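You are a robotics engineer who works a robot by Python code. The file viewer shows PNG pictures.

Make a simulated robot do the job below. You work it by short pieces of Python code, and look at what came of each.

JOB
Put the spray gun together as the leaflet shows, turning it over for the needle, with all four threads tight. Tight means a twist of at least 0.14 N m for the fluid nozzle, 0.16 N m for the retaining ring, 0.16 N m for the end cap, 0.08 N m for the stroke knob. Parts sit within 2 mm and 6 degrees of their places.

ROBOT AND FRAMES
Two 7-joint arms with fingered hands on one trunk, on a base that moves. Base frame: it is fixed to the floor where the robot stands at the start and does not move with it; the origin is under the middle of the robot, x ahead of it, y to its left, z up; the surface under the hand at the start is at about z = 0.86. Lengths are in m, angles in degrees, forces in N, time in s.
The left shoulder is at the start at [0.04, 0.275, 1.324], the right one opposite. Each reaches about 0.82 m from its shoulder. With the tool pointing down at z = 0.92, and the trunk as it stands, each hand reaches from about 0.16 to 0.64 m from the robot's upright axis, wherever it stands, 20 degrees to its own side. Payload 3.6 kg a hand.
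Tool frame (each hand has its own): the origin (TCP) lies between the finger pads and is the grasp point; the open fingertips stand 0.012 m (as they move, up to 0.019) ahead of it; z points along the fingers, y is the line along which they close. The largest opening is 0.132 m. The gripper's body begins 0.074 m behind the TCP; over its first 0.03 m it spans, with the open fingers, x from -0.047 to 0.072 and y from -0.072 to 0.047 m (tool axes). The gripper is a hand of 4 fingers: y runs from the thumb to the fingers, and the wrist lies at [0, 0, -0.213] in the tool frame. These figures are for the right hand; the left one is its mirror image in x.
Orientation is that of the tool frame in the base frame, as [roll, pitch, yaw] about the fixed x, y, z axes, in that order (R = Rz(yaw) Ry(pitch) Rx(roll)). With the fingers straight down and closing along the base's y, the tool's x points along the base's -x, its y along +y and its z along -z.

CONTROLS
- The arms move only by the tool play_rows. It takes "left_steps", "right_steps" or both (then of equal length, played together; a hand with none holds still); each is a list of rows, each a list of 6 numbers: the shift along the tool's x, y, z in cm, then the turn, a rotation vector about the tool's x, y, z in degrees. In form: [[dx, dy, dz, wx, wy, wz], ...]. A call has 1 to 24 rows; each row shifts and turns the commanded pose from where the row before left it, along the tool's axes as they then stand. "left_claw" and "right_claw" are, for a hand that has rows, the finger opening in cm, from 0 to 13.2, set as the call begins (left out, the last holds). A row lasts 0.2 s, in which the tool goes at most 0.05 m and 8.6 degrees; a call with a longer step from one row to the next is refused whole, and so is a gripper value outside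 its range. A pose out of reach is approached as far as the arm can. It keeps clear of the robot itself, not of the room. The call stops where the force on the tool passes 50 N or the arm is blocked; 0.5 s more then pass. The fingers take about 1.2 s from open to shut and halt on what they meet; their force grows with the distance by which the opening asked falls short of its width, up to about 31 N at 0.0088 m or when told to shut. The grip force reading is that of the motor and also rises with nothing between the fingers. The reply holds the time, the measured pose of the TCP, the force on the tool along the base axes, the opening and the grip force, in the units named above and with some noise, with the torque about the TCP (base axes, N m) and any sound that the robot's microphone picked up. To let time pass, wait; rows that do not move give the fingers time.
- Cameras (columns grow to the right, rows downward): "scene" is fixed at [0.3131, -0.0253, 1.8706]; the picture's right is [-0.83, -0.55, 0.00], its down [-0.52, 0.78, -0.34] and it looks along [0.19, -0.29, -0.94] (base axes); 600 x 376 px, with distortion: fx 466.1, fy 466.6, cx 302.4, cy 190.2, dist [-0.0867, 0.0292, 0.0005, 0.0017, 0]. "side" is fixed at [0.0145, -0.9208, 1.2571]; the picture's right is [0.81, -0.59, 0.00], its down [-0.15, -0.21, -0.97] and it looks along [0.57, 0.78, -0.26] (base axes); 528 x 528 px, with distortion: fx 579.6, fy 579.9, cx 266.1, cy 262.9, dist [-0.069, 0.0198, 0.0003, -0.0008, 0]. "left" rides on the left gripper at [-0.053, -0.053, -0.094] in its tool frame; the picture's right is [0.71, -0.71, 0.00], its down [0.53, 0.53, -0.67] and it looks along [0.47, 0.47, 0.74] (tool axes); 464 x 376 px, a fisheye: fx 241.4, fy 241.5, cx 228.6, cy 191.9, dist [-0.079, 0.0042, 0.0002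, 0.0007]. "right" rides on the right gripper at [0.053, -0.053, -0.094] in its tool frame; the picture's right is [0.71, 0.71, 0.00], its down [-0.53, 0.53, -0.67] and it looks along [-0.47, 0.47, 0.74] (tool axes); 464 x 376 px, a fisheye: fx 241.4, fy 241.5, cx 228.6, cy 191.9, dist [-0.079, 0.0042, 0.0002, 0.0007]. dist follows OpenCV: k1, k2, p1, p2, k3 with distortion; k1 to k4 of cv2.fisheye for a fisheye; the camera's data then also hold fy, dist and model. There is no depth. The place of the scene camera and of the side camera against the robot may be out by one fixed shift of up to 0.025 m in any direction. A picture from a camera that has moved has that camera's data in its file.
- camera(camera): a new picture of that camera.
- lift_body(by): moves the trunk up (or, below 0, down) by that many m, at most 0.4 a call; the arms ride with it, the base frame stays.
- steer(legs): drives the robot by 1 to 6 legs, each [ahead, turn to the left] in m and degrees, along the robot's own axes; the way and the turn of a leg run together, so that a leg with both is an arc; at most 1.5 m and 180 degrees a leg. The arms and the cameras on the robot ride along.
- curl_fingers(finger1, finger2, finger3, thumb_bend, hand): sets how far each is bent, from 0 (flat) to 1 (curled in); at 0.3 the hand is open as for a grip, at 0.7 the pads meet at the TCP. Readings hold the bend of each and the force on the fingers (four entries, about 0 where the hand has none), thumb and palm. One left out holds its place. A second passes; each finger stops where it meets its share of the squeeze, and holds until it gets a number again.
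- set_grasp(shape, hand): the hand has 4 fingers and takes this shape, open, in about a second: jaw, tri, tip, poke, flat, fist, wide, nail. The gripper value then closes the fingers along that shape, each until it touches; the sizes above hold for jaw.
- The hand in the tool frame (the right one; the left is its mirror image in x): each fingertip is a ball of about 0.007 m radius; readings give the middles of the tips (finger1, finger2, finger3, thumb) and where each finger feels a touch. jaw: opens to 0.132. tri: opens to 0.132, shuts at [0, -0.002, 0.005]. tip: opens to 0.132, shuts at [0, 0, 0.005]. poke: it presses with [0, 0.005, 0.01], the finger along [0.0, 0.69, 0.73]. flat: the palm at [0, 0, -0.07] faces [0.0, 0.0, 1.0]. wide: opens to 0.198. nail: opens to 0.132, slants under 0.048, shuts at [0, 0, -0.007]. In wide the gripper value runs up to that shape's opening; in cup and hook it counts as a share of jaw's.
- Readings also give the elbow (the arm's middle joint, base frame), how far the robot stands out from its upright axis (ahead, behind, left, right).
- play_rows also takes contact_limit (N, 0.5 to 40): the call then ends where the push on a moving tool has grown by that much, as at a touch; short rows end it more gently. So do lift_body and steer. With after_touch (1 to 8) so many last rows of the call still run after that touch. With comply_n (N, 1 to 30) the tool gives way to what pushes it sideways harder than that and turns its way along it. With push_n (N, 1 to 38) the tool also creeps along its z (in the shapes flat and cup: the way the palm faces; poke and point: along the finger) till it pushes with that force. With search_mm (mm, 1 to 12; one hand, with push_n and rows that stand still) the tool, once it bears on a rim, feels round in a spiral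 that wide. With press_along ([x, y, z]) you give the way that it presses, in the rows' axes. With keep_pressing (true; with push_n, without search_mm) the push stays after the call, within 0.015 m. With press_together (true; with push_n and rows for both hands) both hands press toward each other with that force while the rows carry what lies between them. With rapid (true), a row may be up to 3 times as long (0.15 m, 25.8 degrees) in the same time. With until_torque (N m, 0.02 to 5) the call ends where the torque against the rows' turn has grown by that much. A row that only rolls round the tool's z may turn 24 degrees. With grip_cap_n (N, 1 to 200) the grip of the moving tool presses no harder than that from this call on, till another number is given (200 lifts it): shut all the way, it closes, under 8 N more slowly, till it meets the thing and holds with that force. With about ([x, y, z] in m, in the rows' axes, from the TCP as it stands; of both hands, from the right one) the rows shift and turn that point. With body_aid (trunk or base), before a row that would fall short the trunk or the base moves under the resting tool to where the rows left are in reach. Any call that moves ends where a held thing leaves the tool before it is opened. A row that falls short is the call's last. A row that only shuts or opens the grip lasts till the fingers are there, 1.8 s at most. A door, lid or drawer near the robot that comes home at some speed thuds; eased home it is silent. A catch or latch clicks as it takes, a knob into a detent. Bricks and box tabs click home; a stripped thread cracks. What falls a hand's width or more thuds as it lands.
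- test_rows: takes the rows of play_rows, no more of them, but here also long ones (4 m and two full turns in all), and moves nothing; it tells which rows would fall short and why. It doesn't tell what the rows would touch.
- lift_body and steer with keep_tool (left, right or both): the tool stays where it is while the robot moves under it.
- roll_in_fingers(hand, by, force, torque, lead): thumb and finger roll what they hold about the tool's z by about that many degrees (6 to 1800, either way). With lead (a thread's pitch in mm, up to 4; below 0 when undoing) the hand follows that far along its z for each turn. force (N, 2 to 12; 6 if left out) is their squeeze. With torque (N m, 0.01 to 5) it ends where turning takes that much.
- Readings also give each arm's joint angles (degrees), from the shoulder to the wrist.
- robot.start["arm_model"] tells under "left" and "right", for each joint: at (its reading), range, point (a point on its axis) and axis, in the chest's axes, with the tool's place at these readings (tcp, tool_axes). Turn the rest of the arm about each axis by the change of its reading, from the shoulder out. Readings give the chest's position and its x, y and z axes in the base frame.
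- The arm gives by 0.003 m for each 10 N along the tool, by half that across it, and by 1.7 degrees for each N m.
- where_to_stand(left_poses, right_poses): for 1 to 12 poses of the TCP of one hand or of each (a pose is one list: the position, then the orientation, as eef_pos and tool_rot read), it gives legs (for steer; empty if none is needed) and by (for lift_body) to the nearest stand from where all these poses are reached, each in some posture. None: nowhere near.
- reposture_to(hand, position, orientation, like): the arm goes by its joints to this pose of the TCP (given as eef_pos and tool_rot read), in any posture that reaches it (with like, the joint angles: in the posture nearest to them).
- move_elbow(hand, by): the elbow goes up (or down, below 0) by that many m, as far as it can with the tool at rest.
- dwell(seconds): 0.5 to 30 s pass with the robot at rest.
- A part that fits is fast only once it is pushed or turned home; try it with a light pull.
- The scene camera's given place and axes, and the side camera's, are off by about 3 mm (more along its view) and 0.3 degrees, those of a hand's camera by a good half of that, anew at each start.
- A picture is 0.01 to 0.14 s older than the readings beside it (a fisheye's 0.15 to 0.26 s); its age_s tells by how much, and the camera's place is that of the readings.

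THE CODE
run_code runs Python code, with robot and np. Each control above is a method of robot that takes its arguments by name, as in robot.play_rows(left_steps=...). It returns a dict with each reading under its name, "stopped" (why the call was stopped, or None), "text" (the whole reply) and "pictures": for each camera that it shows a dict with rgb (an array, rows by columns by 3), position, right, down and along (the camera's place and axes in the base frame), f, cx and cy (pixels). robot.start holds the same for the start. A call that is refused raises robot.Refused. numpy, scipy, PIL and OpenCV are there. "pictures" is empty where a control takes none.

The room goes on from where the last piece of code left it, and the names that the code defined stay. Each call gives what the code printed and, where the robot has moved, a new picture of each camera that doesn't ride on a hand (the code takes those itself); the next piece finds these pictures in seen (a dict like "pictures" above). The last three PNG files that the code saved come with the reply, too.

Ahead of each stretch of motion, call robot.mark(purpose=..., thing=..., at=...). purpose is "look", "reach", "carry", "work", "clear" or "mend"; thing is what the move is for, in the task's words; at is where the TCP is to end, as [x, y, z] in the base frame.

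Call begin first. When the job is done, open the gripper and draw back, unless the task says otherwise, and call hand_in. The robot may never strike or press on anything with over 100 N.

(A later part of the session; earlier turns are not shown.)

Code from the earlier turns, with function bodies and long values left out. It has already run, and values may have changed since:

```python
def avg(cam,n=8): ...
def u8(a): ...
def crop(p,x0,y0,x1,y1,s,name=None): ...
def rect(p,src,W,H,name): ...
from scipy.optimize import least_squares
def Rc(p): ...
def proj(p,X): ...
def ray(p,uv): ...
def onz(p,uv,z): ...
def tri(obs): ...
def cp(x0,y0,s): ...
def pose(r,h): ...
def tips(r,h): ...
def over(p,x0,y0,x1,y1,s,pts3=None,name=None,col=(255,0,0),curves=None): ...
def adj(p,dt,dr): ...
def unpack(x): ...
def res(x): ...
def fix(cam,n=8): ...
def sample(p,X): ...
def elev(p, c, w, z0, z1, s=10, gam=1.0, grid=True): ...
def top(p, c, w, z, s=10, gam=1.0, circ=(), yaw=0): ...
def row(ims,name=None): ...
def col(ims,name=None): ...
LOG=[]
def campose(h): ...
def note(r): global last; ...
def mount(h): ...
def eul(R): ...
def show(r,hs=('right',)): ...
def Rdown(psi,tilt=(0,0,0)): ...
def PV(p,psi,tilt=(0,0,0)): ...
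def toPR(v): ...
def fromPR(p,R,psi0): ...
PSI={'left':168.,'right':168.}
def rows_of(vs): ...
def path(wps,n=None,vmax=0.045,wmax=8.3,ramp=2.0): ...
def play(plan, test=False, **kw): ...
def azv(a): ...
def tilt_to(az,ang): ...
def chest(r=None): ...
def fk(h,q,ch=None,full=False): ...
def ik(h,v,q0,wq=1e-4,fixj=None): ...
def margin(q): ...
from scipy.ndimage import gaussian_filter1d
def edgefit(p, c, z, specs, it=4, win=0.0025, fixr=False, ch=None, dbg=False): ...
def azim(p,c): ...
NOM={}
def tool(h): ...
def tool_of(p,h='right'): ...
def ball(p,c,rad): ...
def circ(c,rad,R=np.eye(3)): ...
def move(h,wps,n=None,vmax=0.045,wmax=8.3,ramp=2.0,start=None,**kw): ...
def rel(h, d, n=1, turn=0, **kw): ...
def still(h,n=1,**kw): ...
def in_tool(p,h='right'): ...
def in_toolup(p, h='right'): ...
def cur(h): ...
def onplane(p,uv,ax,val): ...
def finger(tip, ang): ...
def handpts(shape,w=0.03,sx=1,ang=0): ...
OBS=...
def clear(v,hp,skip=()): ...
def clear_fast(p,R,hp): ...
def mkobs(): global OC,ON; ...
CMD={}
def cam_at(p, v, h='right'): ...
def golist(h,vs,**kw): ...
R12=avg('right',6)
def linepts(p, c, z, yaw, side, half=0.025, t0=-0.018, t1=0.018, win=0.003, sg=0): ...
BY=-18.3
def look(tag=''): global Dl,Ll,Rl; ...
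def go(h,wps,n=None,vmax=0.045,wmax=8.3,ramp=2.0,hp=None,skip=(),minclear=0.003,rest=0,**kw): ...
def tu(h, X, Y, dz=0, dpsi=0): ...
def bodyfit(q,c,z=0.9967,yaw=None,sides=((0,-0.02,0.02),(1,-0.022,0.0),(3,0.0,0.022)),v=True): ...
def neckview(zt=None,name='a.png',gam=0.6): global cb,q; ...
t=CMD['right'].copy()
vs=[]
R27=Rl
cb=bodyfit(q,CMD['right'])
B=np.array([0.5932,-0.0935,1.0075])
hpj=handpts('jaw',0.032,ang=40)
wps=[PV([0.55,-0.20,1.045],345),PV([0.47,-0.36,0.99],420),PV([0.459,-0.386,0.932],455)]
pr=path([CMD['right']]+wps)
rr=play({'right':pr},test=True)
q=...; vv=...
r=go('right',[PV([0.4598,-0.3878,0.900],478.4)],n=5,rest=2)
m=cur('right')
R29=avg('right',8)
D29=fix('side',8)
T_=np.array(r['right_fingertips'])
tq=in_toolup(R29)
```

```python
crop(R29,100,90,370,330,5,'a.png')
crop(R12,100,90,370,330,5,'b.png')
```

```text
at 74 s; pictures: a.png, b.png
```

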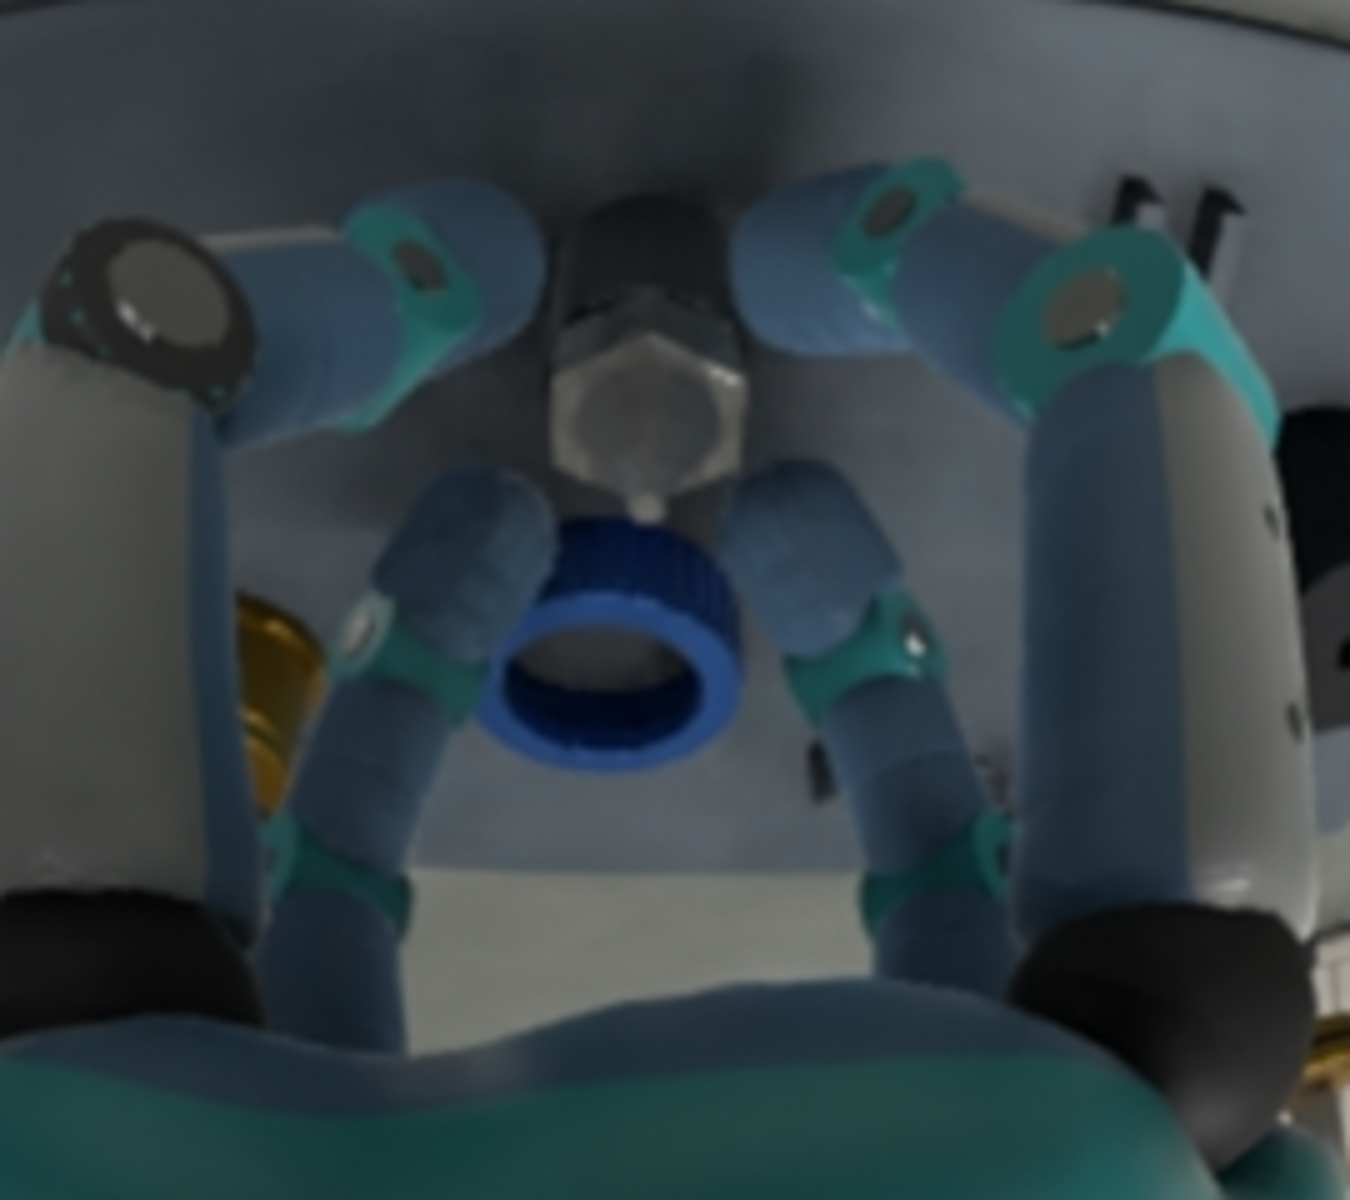

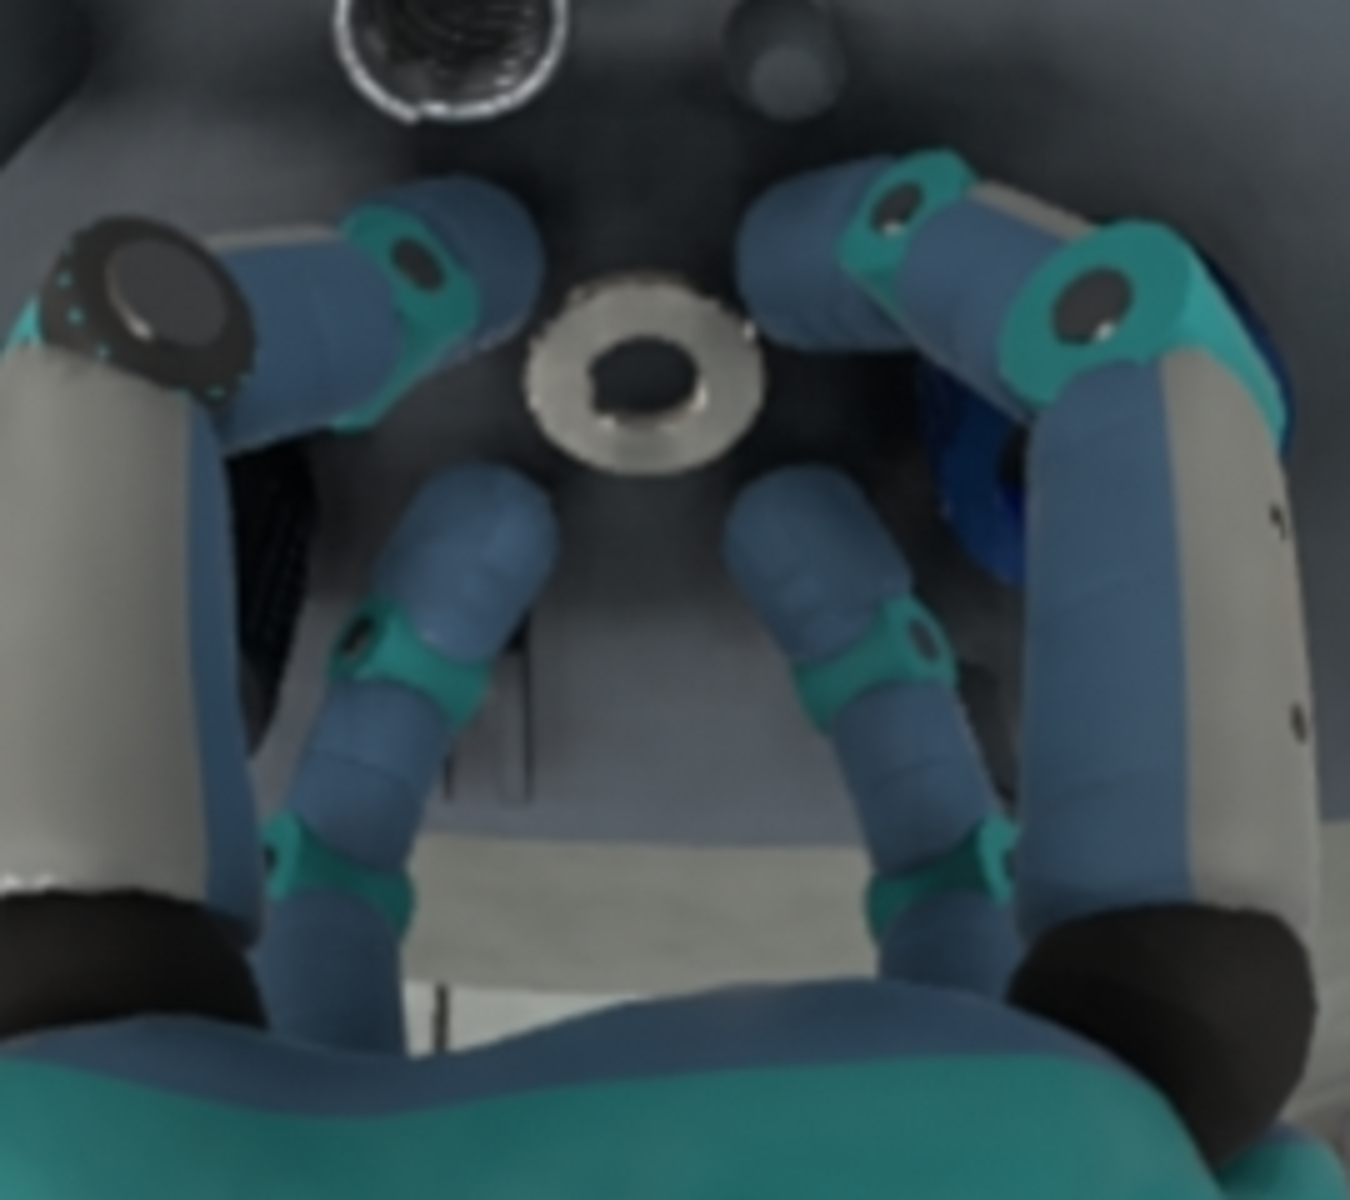

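```python
c5=cp(100,90,5)
MK=[{'f1':((1086,305),(889,211)),'f2':((1001,854),(916,636)),'f3':((272,856),(360,631))},
    {'f1':((1093,302),(897,208)),'f2':((1008,858),(924,638)),'f3':((269,858),(354,635))}]
T0=in_tool(R29)
def mres(x):
    c=adj(T0,x[:3]/1e3,x[3:6]/1e3); r_=[]
    for i,mk in enumerate(MK):
        for j in (0,1):
            rr,z=x[8+4*i+2*j:10+4*i+2*j]/1e3; w=x[6+j]/1e3
            for f,Pt in (('f1',(rr,-w,z)),('f2',(w,rr,z)),('f3',(-rr,-w,z))):
                r_+=list((proj(c,Pt)[0]-c5(*mk[f][j]))/0.4)
    return np.r_[r_,x[:3]/1.7,x[3:6]/3.5,(x[6]-9)/1.5,(x[7]-8)/1.5]
s_=least_squares(mres,np.r_[np.zeros(6),9,8,45,-37,33,-10,45,-37,33,-10]); print(s_.x,s_.cost)
cov=np.linalg.inv(s_.jac.T@s_.jac); print(np.sqrt(np.diag(cov))[:8])
Tc=adj(T0,s_.x[:3]/1e3,s_.x[3:6]/1e3)
for z in (0.0,0.01,0.04):
    uv=proj(Tc,[0,0,z])[0]; print(z,onplane(T0,uv,2,z))
```

```text
[  0.273   -0.2475   0.      -4.7932  -2.0881  -5.9244   6.6452   7.1731  46.3402 -32.7071  35.7805  -8.3233  46.925  -32.8999  36.6023  -8.4625] 10.213788202599897
[1.218  1.2131 1.7    2.3685 2.8463 2.1875 0.1951 0.2086]
0.0 [-0.0002 -0.0007  0.    ]
0.01 [-0.0002 -0.0008  0.01  ]
0.04 [-0.0002 -0.0009  0.04  ]
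at 74 s; pictures: none, as the robot has not moved
```

```python
MNT={'right':(Tc['position'].copy(),Rc(Tc).T),'left':NOM['left']}
def in_tool(p,h='right'):
    q=dict(p); t,Rm=MNT[h]; q['position']=t.copy(); q['right'],q['down'],q['along']=Rm.T; return q
def in_toolup(p,h='right'):
    F=np.diag([1.,-1,-1]); q=dict(p); t,Rm=MNT[h]; q['position']=F@t; q['right'],q['down'],q['along']=(F@Rm).T; return q
def cam_at(p,v,h='right'):
    t,Rm=MNT[h]; pp,R=toPR(v); q=dict(p); q['position']=pp+R@t; q['right'],q['down'],q['along']=(R@Rm).T; return q
t=CMD['right'].copy(); t[:3]+=0.0018*azv(163.4)+0.0008*azv(73.4)+[0,0,0.0013]
r=go('right',[t],n=2,rest=1); print(cur('right'))
R30=avg('right',6)
r=still('right',6,right_claw=0,grip_cap_n=8); show(r); print(cur('right'))
R31=avg('right',6); D31=fix('side',8)
row([top(in_toolup(p),(0,0),0.028,-0.0018,12,0.6,(0.0095,0.011)) for p in (R30,R31)],'a.png')
elev(D31,(0.4597,-0.3855),0.045,0.865,0.93,12,0.7).save('b.png')
```

```text
[  0.4579  -0.3868   0.9002  -0.0136   0.1548   0.     478.4278]
t 77.4 stopped: None
right pos [0.4588, -0.3863, 0.9004] rot [-179.9, -0.1, 118.4] F [-0.4, 0.5, -0.2] T [-0.02, 0.01, -0.01] w 0.0158 gf 4.7 jaw
   ff [5.1, 6.2, 4.8, 0.0, 5.8, 0.1] tips [[0.0139, 0.0, 0.0051], [-0.0007, 0.015, 0.0059], [-0.0149, -0.0005, 0.0046], [0.0004, -0.0144, 0.0054]] q [51.8, 66.0, -80.5, 113.9, -113.0, 66.8, -157.2]
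   extra {'left_mean force': [0.01, -0.09, -0.08], 'right_mean force': [0.0, 0.04, 0.21], 'right_touch': [[0.0088, 0.0005, 0.0045], [-0.0004, 0.0107, 0.0064], [-0.012, -0.0004, 0.0048], [-0.0009, -0.0104, 0.0053]], "right joints allow a turn about the tool's z of": [360.0, -20.0]}
[  0.4578  -0.3867   0.9001  -0.0031   0.1604   0.     478.4322]
at 77 s; pictures: scene, side, a.png, b.png
```

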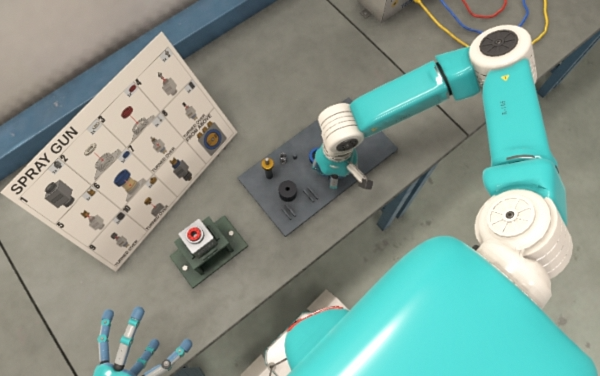

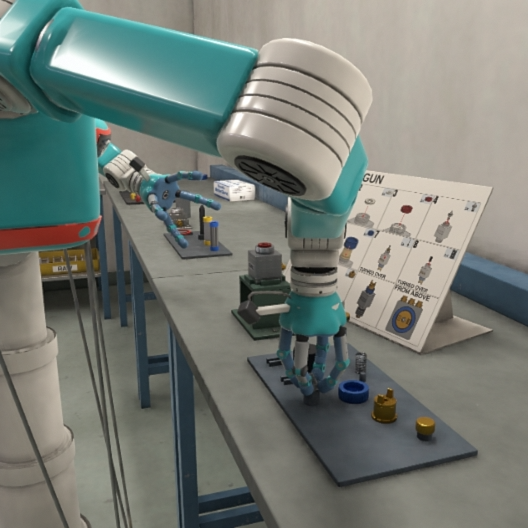

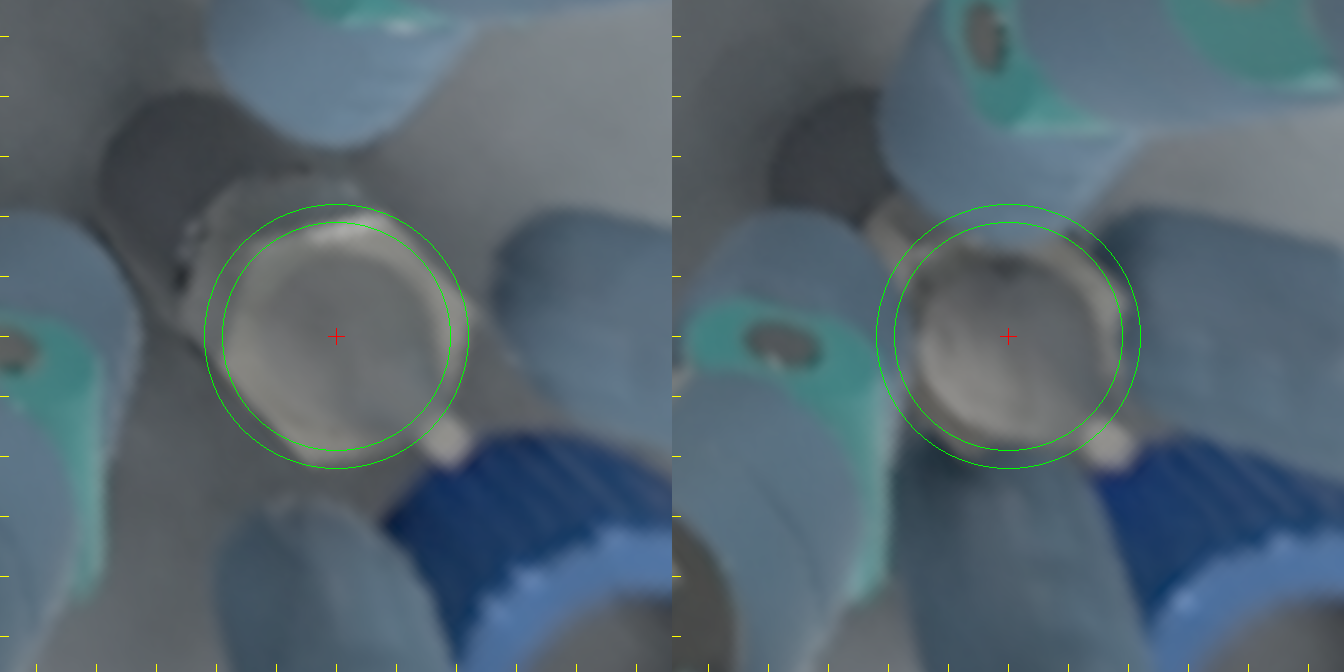

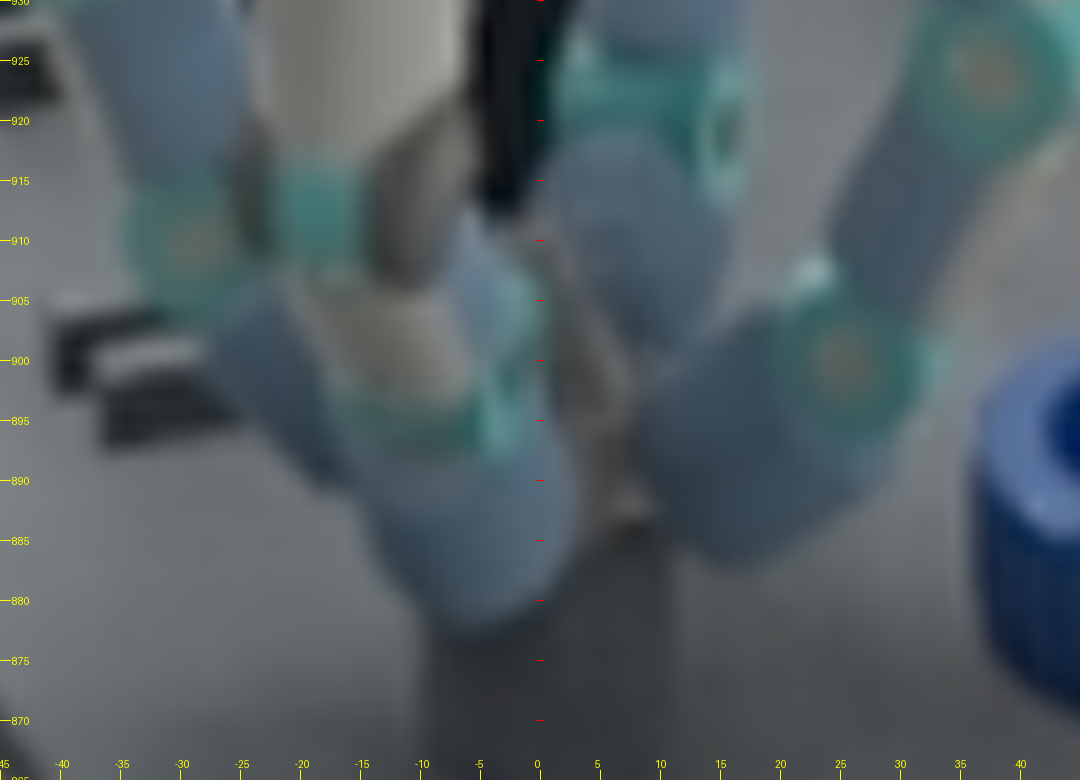

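```python
robot.mark(purpose='carry',thing='fluid nozzle',at=[0.5932,-0.0935,1.025])
OBS['noz']=((0.459,-0.387),0.0105,0.867,0.89); mkobs()
def withpart(hp,rad,z0,z1):
    P_=[[0,0,z] for z in np.linspace(z0,z1,8)]; return np.vstack([hp[0],P_]),np.r_[hp[1],[rad]*8]
c0=CMD['right'].copy()
r=go('right',[tu('right',0,0,0.034)],n=5,contact_limit=None) if False else go('right',[tu('right',0,0,0.034)],n=5); show(r)
if not r['stopped'] and r['right_gripper_width']>0.012:
    hpn=withpart(handpts('jaw',0.016,ang=45),0.006,0.01,0.028)
    r=go('right',[PV([0.475,-0.35,1.0],481),PV([0.55,-0.18,1.066],490),PV([0.5932,-0.0935,1.066],495)],vmax=0.04,hp=hpn,rest=2); show(r); m=cur('right'); print(m)
    look(); R32=Rl
    vv=CMD['right'].copy(); vv[2:6]=m[2:6]; q=cam_at(R32,vv)
    row([top(q,B,0.035,1.0115,10,0.7,(0.0125,0.006),BY),top(in_toolup(R32),(0,0),0.035,-0.0018,10,0.6,(0.0095,0.011))],'a.png')
    row([elev(Dl,B,0.035,0.99,1.085,10,0.7),elev(Ll,B,0.035,0.99,1.085,10,0.6)],'b.png')
```

```text
t 78.9 stopped: None
right pos [0.4584, -0.3863, 0.9355] rot [-179.9, -0.1, 118.4] F [-0.8, -0.2, 0.3] T [-0.06, 0.01, -0.01] w 0.0148 gf 6.1 jaw
   ff [5.5, 6.8, 4.7, 0.1, 7.1, 0.1] tips [[0.0139, 0.0, 0.0051], [-0.0007, 0.015, 0.0059], [-0.0159, 0.0, 0.0047], [0.0004, -0.0144, 0.0054]] q [54.6, 68.9, -78.6, 118.0, -109.4, 69.7, -156.8]
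   extra {'right_touch': [[0.0086, 0.001, 0.0045], [0.0011, 0.0116, 0.006], [-0.0106, -0.001, 0.0049], [-0.0017, -0.0086, 0.0056]], "right joints allow a turn about the tool's z of": [360.0, -20.0]}
clearance (np.float64(0.013449361960776956), 'noz') rows 12
t 82.2 stopped: None
right pos [0.5916, -0.0928, 1.0672] rot [179.9, 0.3, 135.0] F [0.0, -0.5, 0.0] T [0.01, 0.01, -0.02] w 0.0158 gf 8.3 jaw
   ff [6.7, 8.8, 5.9, 0.0, 9.2, 0.0] tips [[0.0134, -0.0007, 0.0054], [-0.0007, 0.015, 0.0059], [-0.0147, 0.0002, 0.0055], [0.0007, -0.0129, 0.005]] q [84.5, 19.9, -73.6, 84.9, -94.9, 88.5, -156.1]
   extra {'left_mean force': [0.33, 0.47, -0.03], 'right_mean force': [0.05, -0.12, -0.02], 'right_touch': [[0.0093, 0.0017, 0.0055], [0.0005, 0.0105, 0.005], [-0.0106, -0.0003, 0.0055], [-0.0005, -0.0089, 0.0047]], "right joints allow a turn about the tool's z of": [330.0, -10.0]}
[  0.5911  -0.093    1.0668  -0.1158  -0.3012  -0.     495.0062]
at 82 s; pictures: scene, side, a.png, b.png
```

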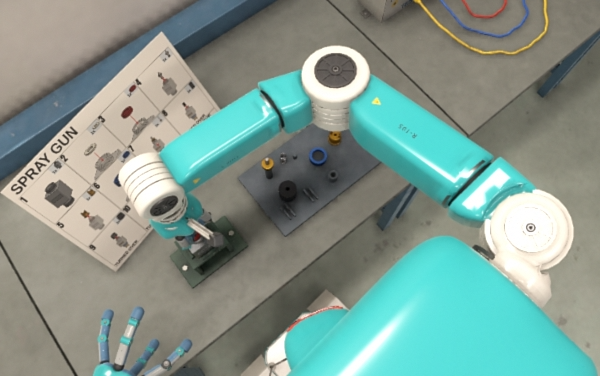

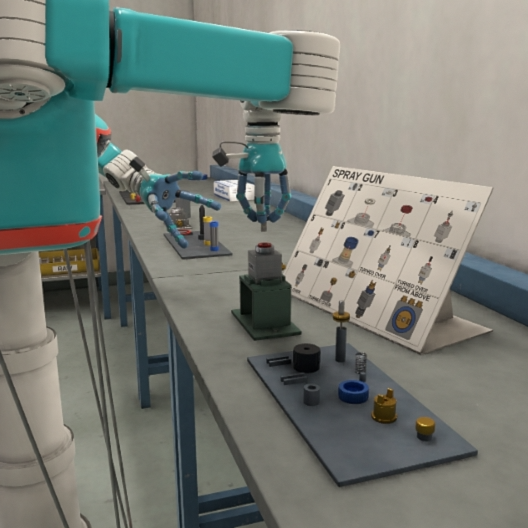

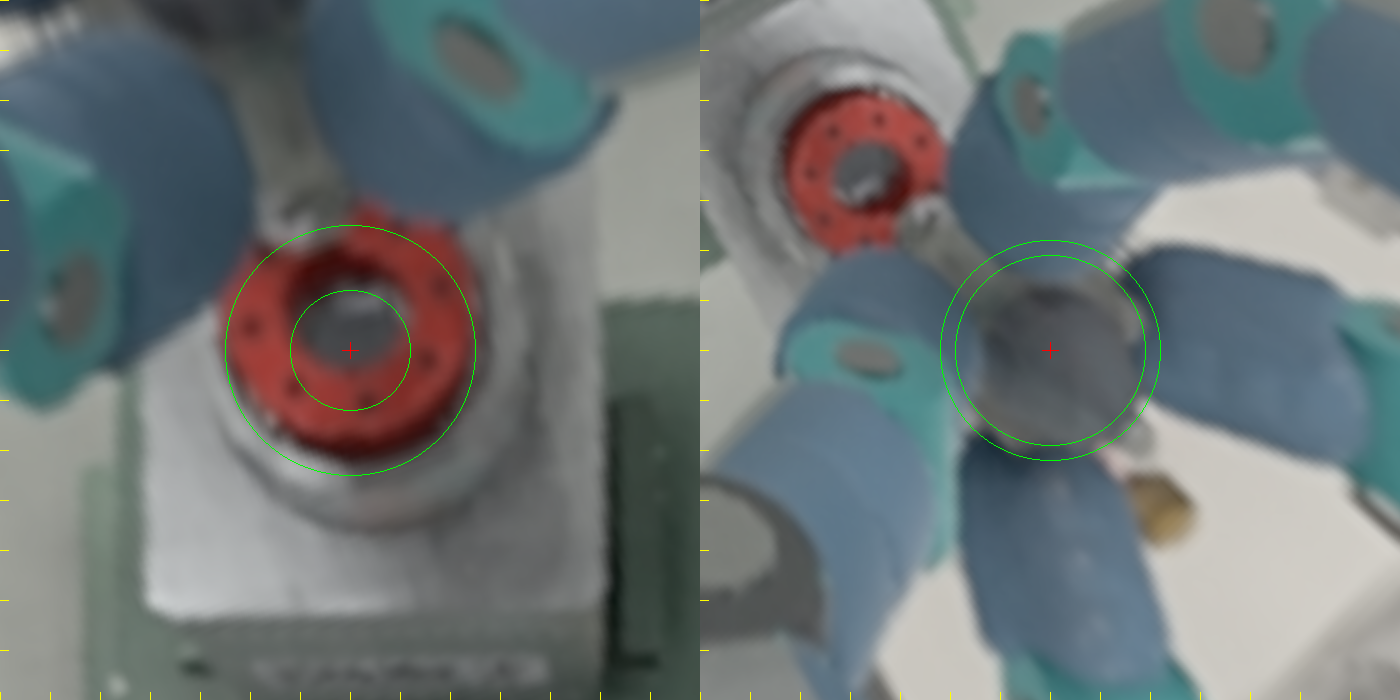

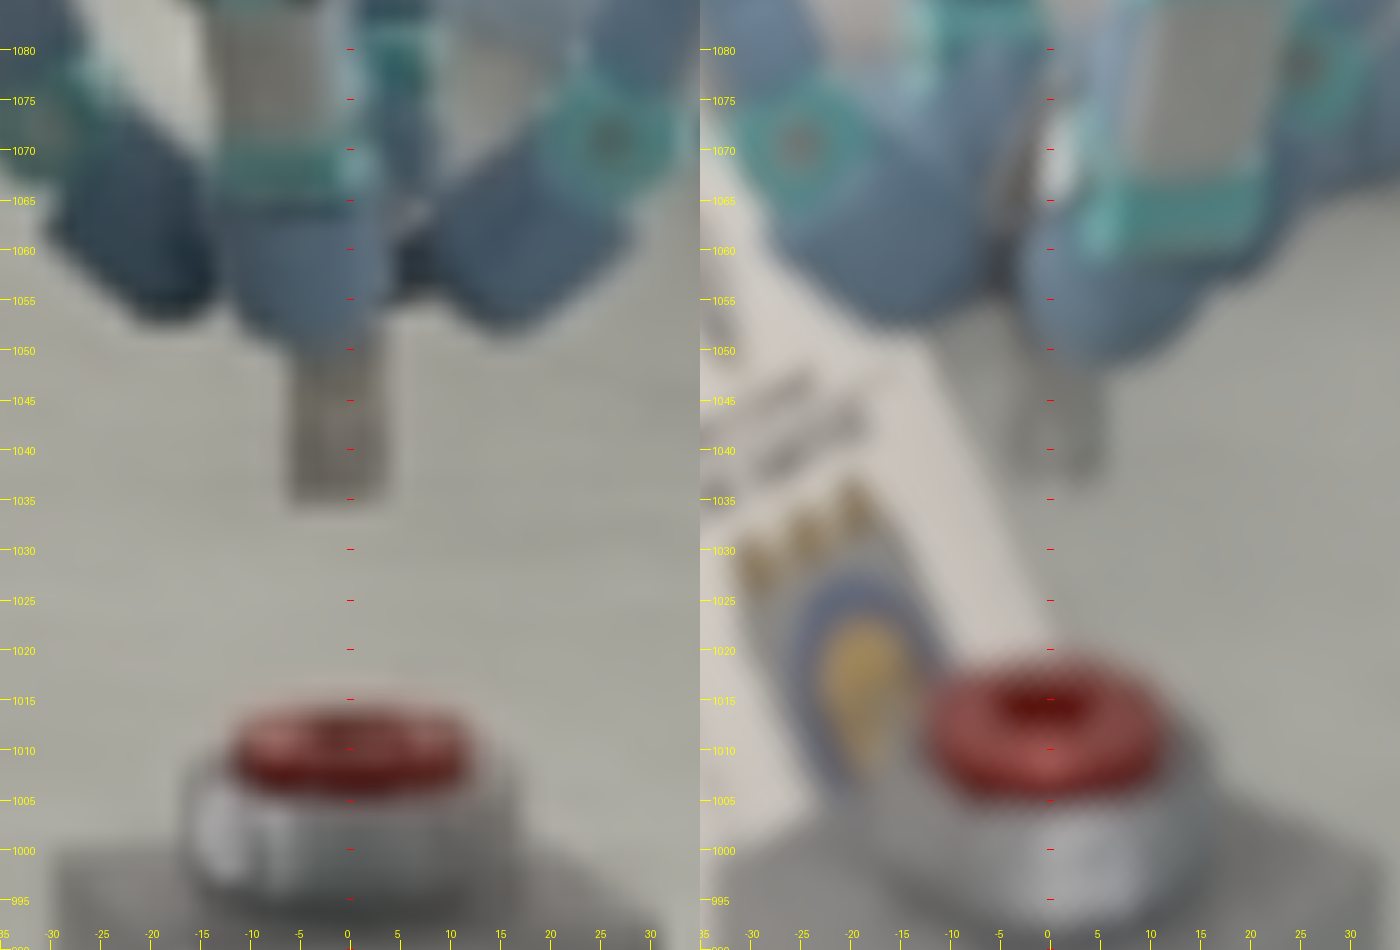

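```python
def sides(p,c,z0,z1,rad,win=0.003,c0=0.0,ch=None):
    # middle and width of an upright cylinder as this camera sees it, along the picture's level 'right' at axis c
    d=np.array([c[0],c[1],0.])-np.array([*p['position'][:2],0.]); d/=np.linalg.norm(d); e=np.array([d[1],-d[0],0])
    a=np.arange(c0-rad-win-0.001,c0+rad+win+0.001,0.00005); z=np.linspace(z0,z1,15); A,Z=np.meshgrid(a,z)
    I=sample(p,np.array([c[0],c[1],0.])+A[...,None]*e+Z[...,None]*np.array([0,0,1.])).mean(0)
    g=gaussian_filter1d(I,8,axis=0,order=1,mode='nearest'); g=np.linalg.norm(g,axis=1) if ch is None else np.abs(g@np.array(ch))
    out=[]
    for sg in (-1,1):
        mk=np.abs(a-c0-sg*rad)<win; gg=g*mk; i=gg.argmax(); w=np.clip(gg-0.5*gg[i],0,None)*(np.abs(a-a[i])<0.002); out.append((w*a).sum()/w.sum())
    return (out[0]+out[1])/2,out[1]-out[0],e
def offs(zA,rA,zB,rB,c=None,cams=None,chA=None,chB=None,win=0.003):
    c=B if c is None else c; E=[];d=[]
    for p in cams or (Dl,Ll):
        a=sides(p,c,*zA,rA,ch=chA,win=win); b=sides(p,c,*zB,rB,ch=chB,win=win); E.append(a[2][:2]); d.append(a[0]-b[0]); print('  A',np.round(np.array(a[:2])*1e3,2),'B',np.round(np.array(b[:2])*1e3,2))
    return np.linalg.solve(np.array(E),np.array(d))
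RED=[1,-0.5,-0.5]
print(offs((1.038,1.046),0.005,(1.009,1.012),0.0125,chB=RED))
CMD['right'][3:6]=m[3:6]*0.7
t=CMD['right'].copy(); t[:3]+=[0.002,-0.0002,-0.0185]; t[3:6]=0
r=go('right',[t],n=4,rest=2); show(r); m=cur('right'); print(m)
look()
print(offs((1.021,1.028),0.005,(1.009,1.012),0.0125,chB=RED))
row([elev(Dl,B,0.03,0.995,1.06,11,0.7),elev(Ll,B,0.03,0.995,1.06,11,0.6)],'b.png')
```

```text
A [-1.14 10.33] B [ 0.59 23.44]
  A [-0.6  12.98] B [-0.22 22.94]
[-0.0006  0.0021]
t 83.9 stopped: None
right pos [0.5936, -0.093, 1.0483] rot [179.8, -0.1, 135.1] F [-0.3, 0.3, 0.0] T [0.01, 0.03, 0.01] w 0.0162 gf 8.4 jaw
   ff [5.9, 8.3, 5.7, 0.0, 8.9, 0.1] tips [[0.0134, -0.0007, 0.0054], [0.0002, 0.0145, 0.0052], [-0.0147, 0.0002, 0.0055], [0.0007, -0.0129, 0.005]] q [82.9, 19.2, -74.8, 83.5, -96.1, 86.8, -157.2]
   extra {'left_mean force': [0.04, 0.08, 0.04], 'right_mean force': [0.11, 0.18, -0.13], 'right_touch': [[0.0094, 0.0014, 0.0052], [0.0015, 0.0112, 0.0055], [-0.0108, -0.0014, 0.005], [-0.0007, -0.0092, 0.0044]], "right joints allow a turn about the tool's z of": [340.0, -10.0]}
[  0.5931  -0.0939   1.0481   0.1716  -0.055    0.     495.0881]
  A [ 0.84 10.49] B [ 0.61 23.52]
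  A [-1.45 10.07] B [-0.22 22.94]
[0.0009 0.0009]
at 84 s; pictures: scene, side, b.png
```

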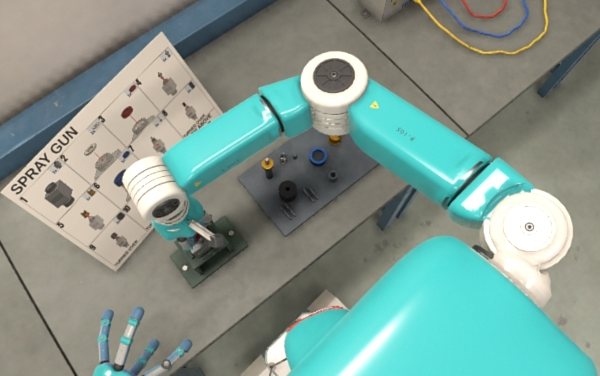

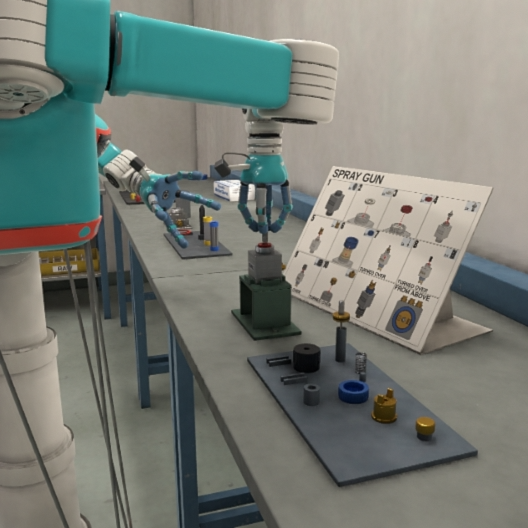

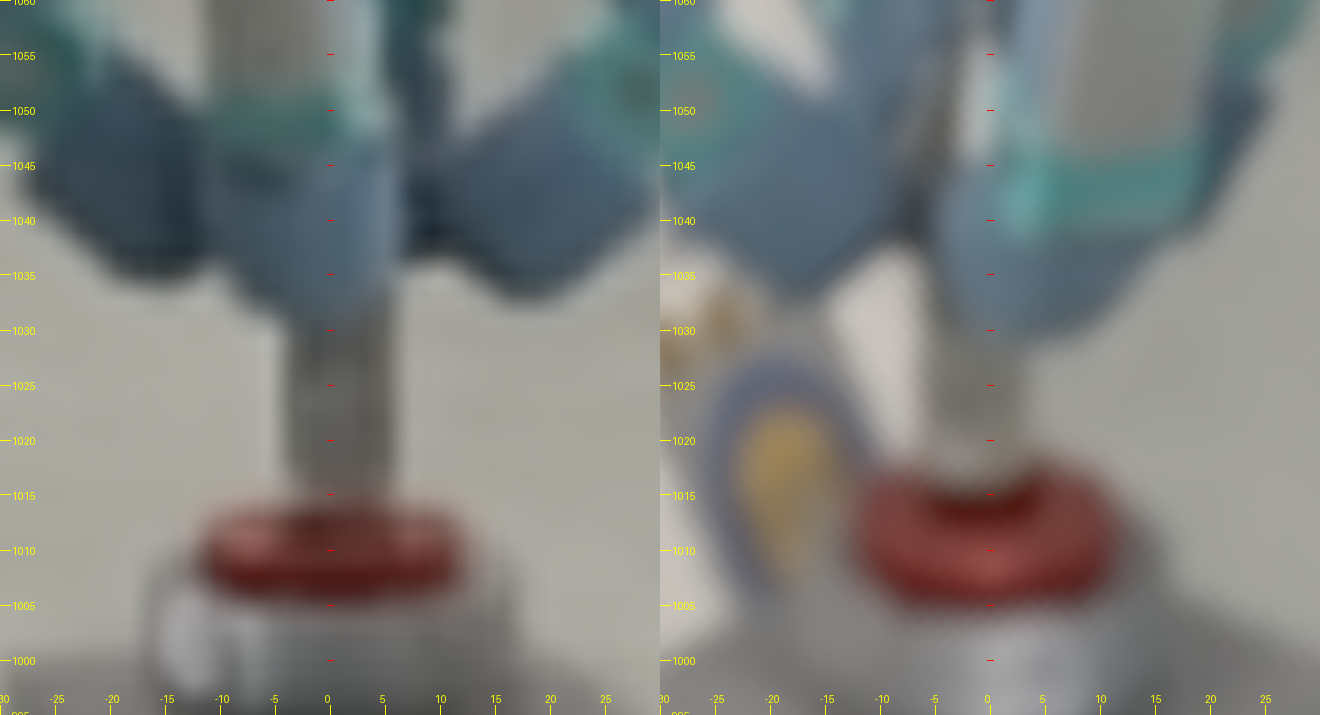

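```python
t=CMD['right'].copy(); t[:3]+=[-0.0008,-0.0007,-0.002]
t2=t.copy(); t2[2]-=0.022
vs=[t]+[t+(t2-t)*k/8 for k in range(1,9)]
r=golist('right',vs,contact_limit=3); show(r); m=cur('right'); print(m)
look()
row([elev(Dl,B,0.03,0.99,1.055,11,0.7),elev(Ll,B,0.03,0.99,1.055,11,0.6)],'b.png')
```

```text
STOP: stopped in row 9 (right hand): the force on the tool changed by as much as was asked; the commanded pose now lies on the row's line, as far along as the tool got
t 86.4 stopped: stopped in row 9 (right hand): the force on the tool changed by as much as was asked; the commanded pose now lies on the row's line, as far along as the tool got
right pos [0.5946, -0.0943, 1.0276] rot [179.8, -0.1, 135.1] F [-1.3, 0.3, 3.0] T [0.0, 0.0, 0.0] w 0.0161 gf 7.7 jaw
   ff [6.3, 8.8, 6.2, 0.0, 10.4, 0.0] tips [[0.0141, 0.0001, 0.0048], [0.0002, 0.0145, 0.0052], [-0.0147, 0.0002, 0.0055], [0.0007, -0.0129, 0.005]] q [81.2, 18.5, -76.3, 82.7, -97.7, 85.0, -157.5]
   extra {'right_touch': [[0.0096, 0.0012, 0.0045], [0.0006, 0.011, 0.0049], [-0.0116, -0.001, 0.0053], [-0.0005, -0.009, 0.0056]], "right joints allow a turn about the tool's z of": [340.0, -10.0], 'stopped in row 9 (right hand)': "the force on the tool changed by as much as was asked; the commanded pose now lies on the row's line, as far along as the tool got"}
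[  0.5933  -0.0945   1.0273   0.1656  -0.0336   0.     495.0887]
at 86 s; pictures: scene, side, b.png
```

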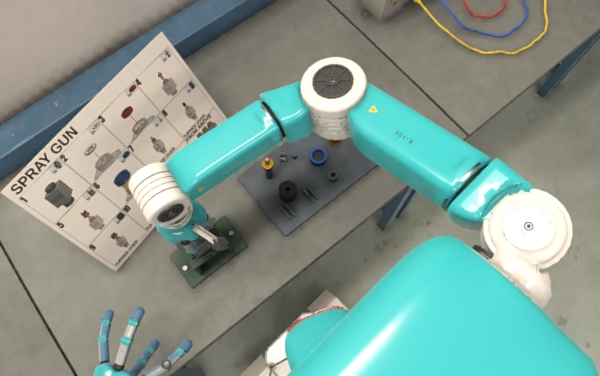

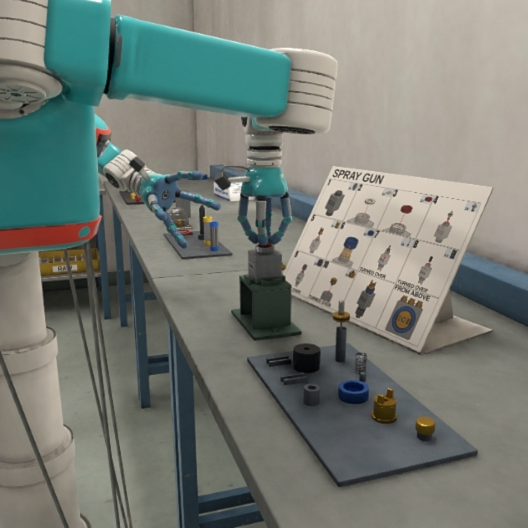

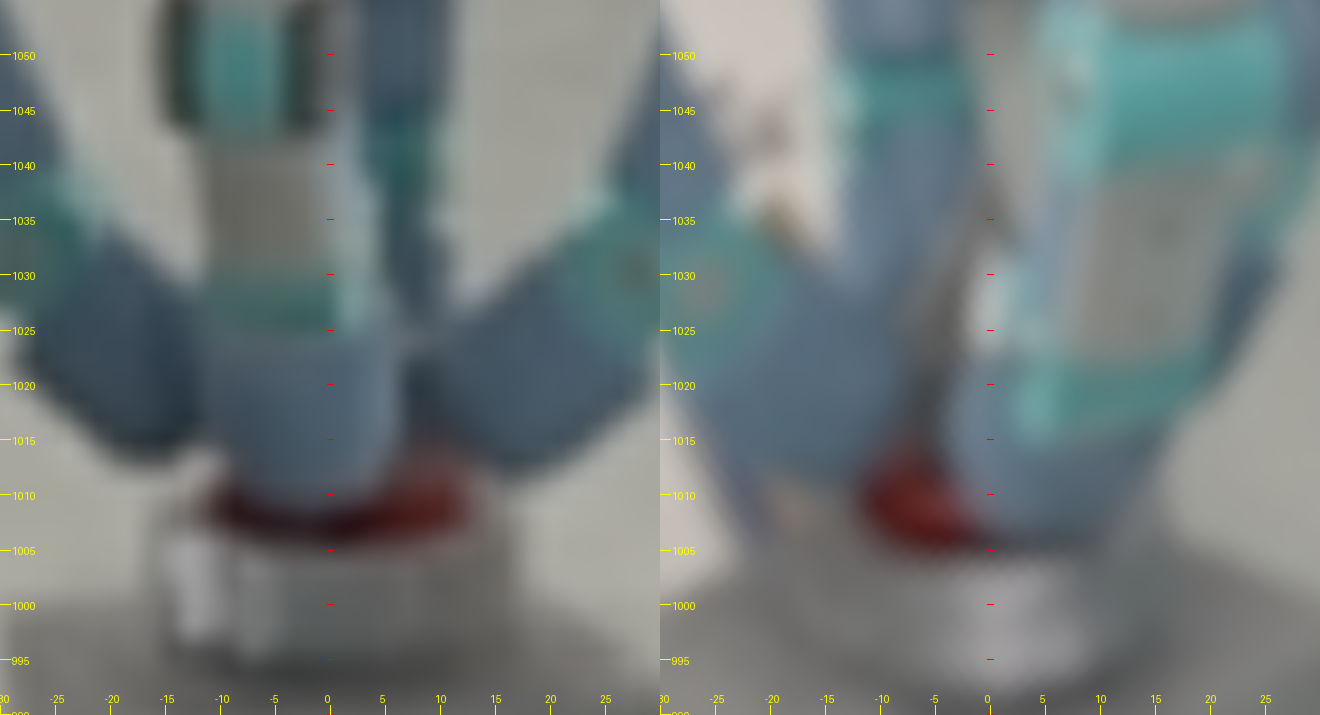

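```python
robot.mark(purpose='work',thing='fluid nozzle',at=[0.5935,-0.0944,1.0235])
def turn(h,deg,step=20,rest=0,lead=0,**kw):
    n=int(np.ceil(abs(deg)/step)); psi0=cur(h)[6]
    rows=[[0,0,lead*100*deg/n/360,0,0,deg/n]]*n+[[0]*6]*rest
    r=note(robot.play_rows(**{h+'_steps':rows},**kw))
    j0=LOG[-2][h+'_joint angles'][6]; j1=r[h+'_joint angles'][6]
    PSI[h]=psi0-(j1-j0)*(1 if h=='right' else -1); m=cur(h); CMD[h][6]=m[6] if r['stopped'] else CMD[h][6]-deg; CMD[h][2]=m[2]
    print('turned',round(psi0-m[6],1),'now',m); return r
r=turn('right',315,step=20,rest=1,push_n=3,until_torque=0.1); show(r)
look()
row([elev(Dl,B,0.04,0.99,1.055,10,0.7),elev(Ll,B,0.04,0.99,1.055,10,0.6)],'b.png')
top(in_toolup(Rl),(0,0),0.035,-0.0018,10,0.6,(0.0095,0.011)).save('a.png')
```

```text
turned 315.1 now [  0.5929  -0.0942   1.0262   0.0144   0.1907   0.     179.9891]
t 90.3 stopped: None
right pos [0.5936, -0.0933, 1.0263] rot [180.0, -0.2, -180.0] F [1.1, -2.0, 2.3] T [0.0, -0.01, 0.01] w 0.0156 gf 8.5 jaw
   ff [6.4, 8.9, 6.7, 0.0, 9.9, 0.0] tips [[0.0141, 0.0001, 0.0048], [0.0003, 0.0141, 0.0045], [-0.0147, 0.0002, 0.0055], [0.0007, -0.0129, 0.005]] q [68.7, 13.1, -59.4, 82.3, -113.4, 99.8, 153.4]
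   extra {'right_touch': [[0.0097, 0.0005, 0.0055], [0.0011, 0.0107, 0.0051], [-0.011, -0.0012, 0.0059], [-0.0001, -0.0088, 0.0041]], "right joints allow a turn about the tool's z of": [30.0, -330.0]}
at 90 s; pictures: scene, side, b.png, a.png
```

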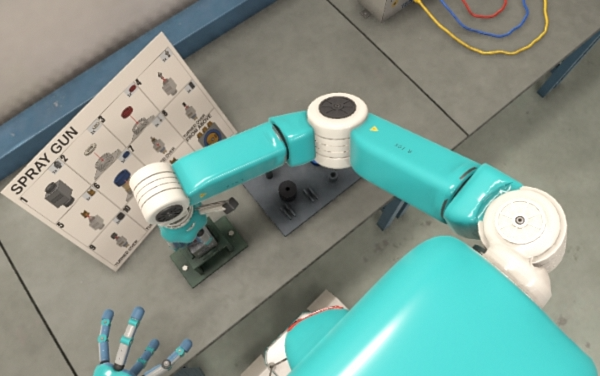

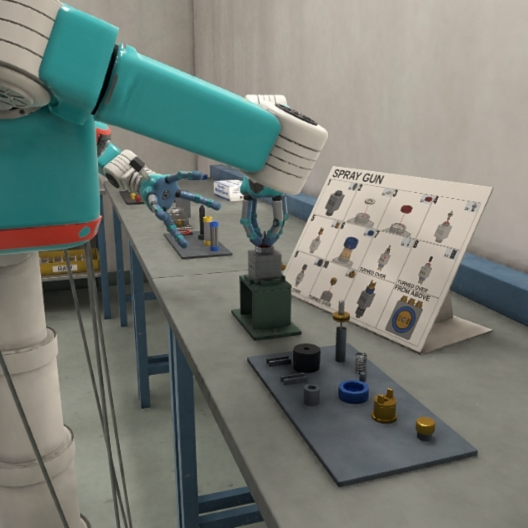

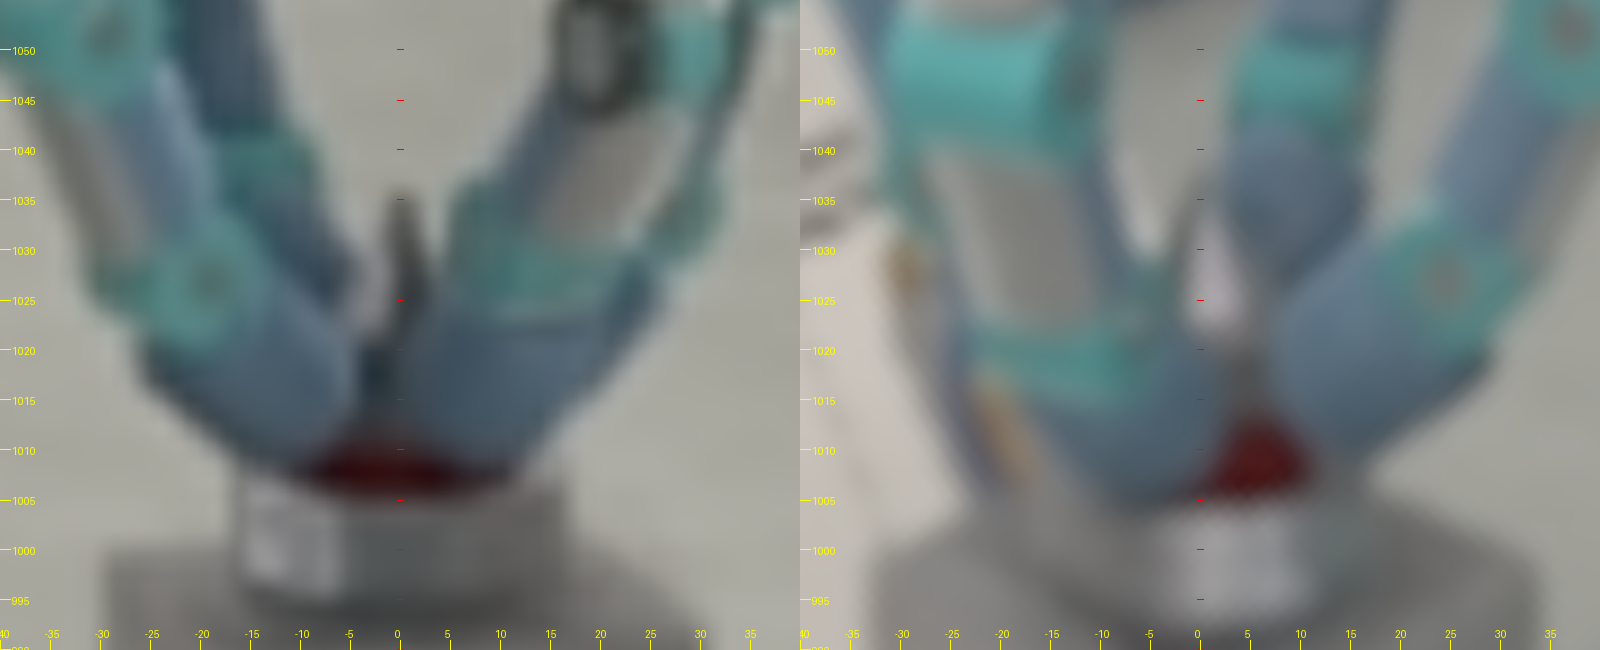

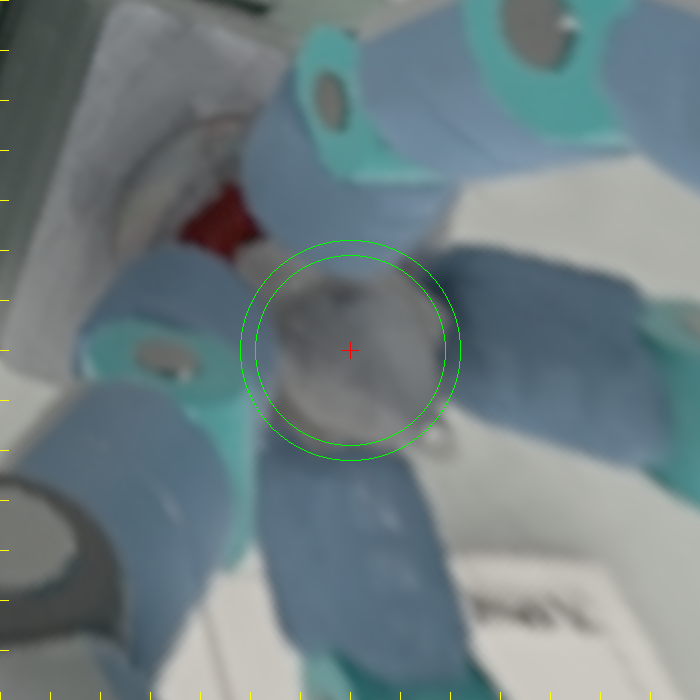

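```python
def rewind(h,deg,claw,d=(0,0,0),wait=2):
    # open, then roll back by deg with a small base-frame shift d in the first rows
    p,R=tool(h); n=int(np.ceil(deg/24)); dl=R.T@np.array(d)*100/wait
    rows=[[float(dl[0]),float(dl[1]),float(dl[2]),0,0,0]]*wait+[[0,0,0,0,0,-deg/n]]*n
    r=note(robot.play_rows(**{h+'_steps':rows,h+'_claw':claw})); PSI[h]+=deg; CMD[h][6]+=deg; CMD[h][:3]+=d
    if r['stopped']: print('STOP',r['stopped'])
    return r
r=rewind('right',300,2.9,(0.0002,-0.0003,0.0016)); show(r); print(cur('right'))
r=still('right',4,right_claw=0,grip_cap_n=12); show(r); print(cur('right'))
look()
row([elev(Dl,B,0.04,0.99,1.055,10,0.7),top(in_toolup(Rl),(0,0),0.0325,-0.0028,10,0.6,(0.0095,0.011))],'b.png')
```

```text
t 94.6 stopped: None
right pos [0.5931, -0.0946, 1.0282] rot [-179.9, 0.0, 120.2] F [0.3, 0.0, -0.2] T [0.01, 0.03, -0.01] w 0.0289 gf 0.1 jaw
   ff [0.1, 0.1, 0.1, 0.1, 0.0, 0.0] tips [[0.0206, -0.0007, 0.0056], [0.0006, 0.0208, 0.0046], [-0.0209, 0.0004, 0.0052], [0.0001, -0.0214, 0.0046]] q [82.7, 18.8, -78.0, 82.6, -95.8, 83.9, -142.6]
   extra {"right joints allow a turn about the tool's z of": [330.0, -30.0]}
[  0.5922  -0.0943   1.0279  -0.0503   0.2066   0.     480.1837]
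t 95.9 stopped: None
right pos [0.5929, -0.0941, 1.0279] rot [-179.9, -0.1, 120.1] F [0.6, 0.5, 0.1] T [-0.02, 0.04, -0.02] w 0.0162 gf 11.9 jaw
   ff [10.8, 10.9, 10.4, 0.0, 11.0, 0.0] tips [[0.0129, -0.0002, 0.0047], [0.0003, 0.0146, 0.0044], [-0.015, -0.0005, 0.0043], [-0.0005, -0.0139, 0.0044]] q [82.7, 18.7, -78.0, 82.5, -95.8, 83.9, -142.5]
   extra {'left_mean force': [0.02, -0.11, -0.11], 'right_mean force': [-0.19, -0.03, 0.43], 'right_touch': [[0.0101, 0.0011, 0.0052], [0.0014, 0.0105, 0.0049], [-0.0104, -0.0005, 0.0051], [-0.0007, -0.0098, 0.005]], "right joints allow a turn about the tool's z of": [330.0, -30.0]}
[  0.5929  -0.0945   1.0272   0.0073   0.1952   0.     480.0897]
at 96 s; pictures: scene, side, b.png
```

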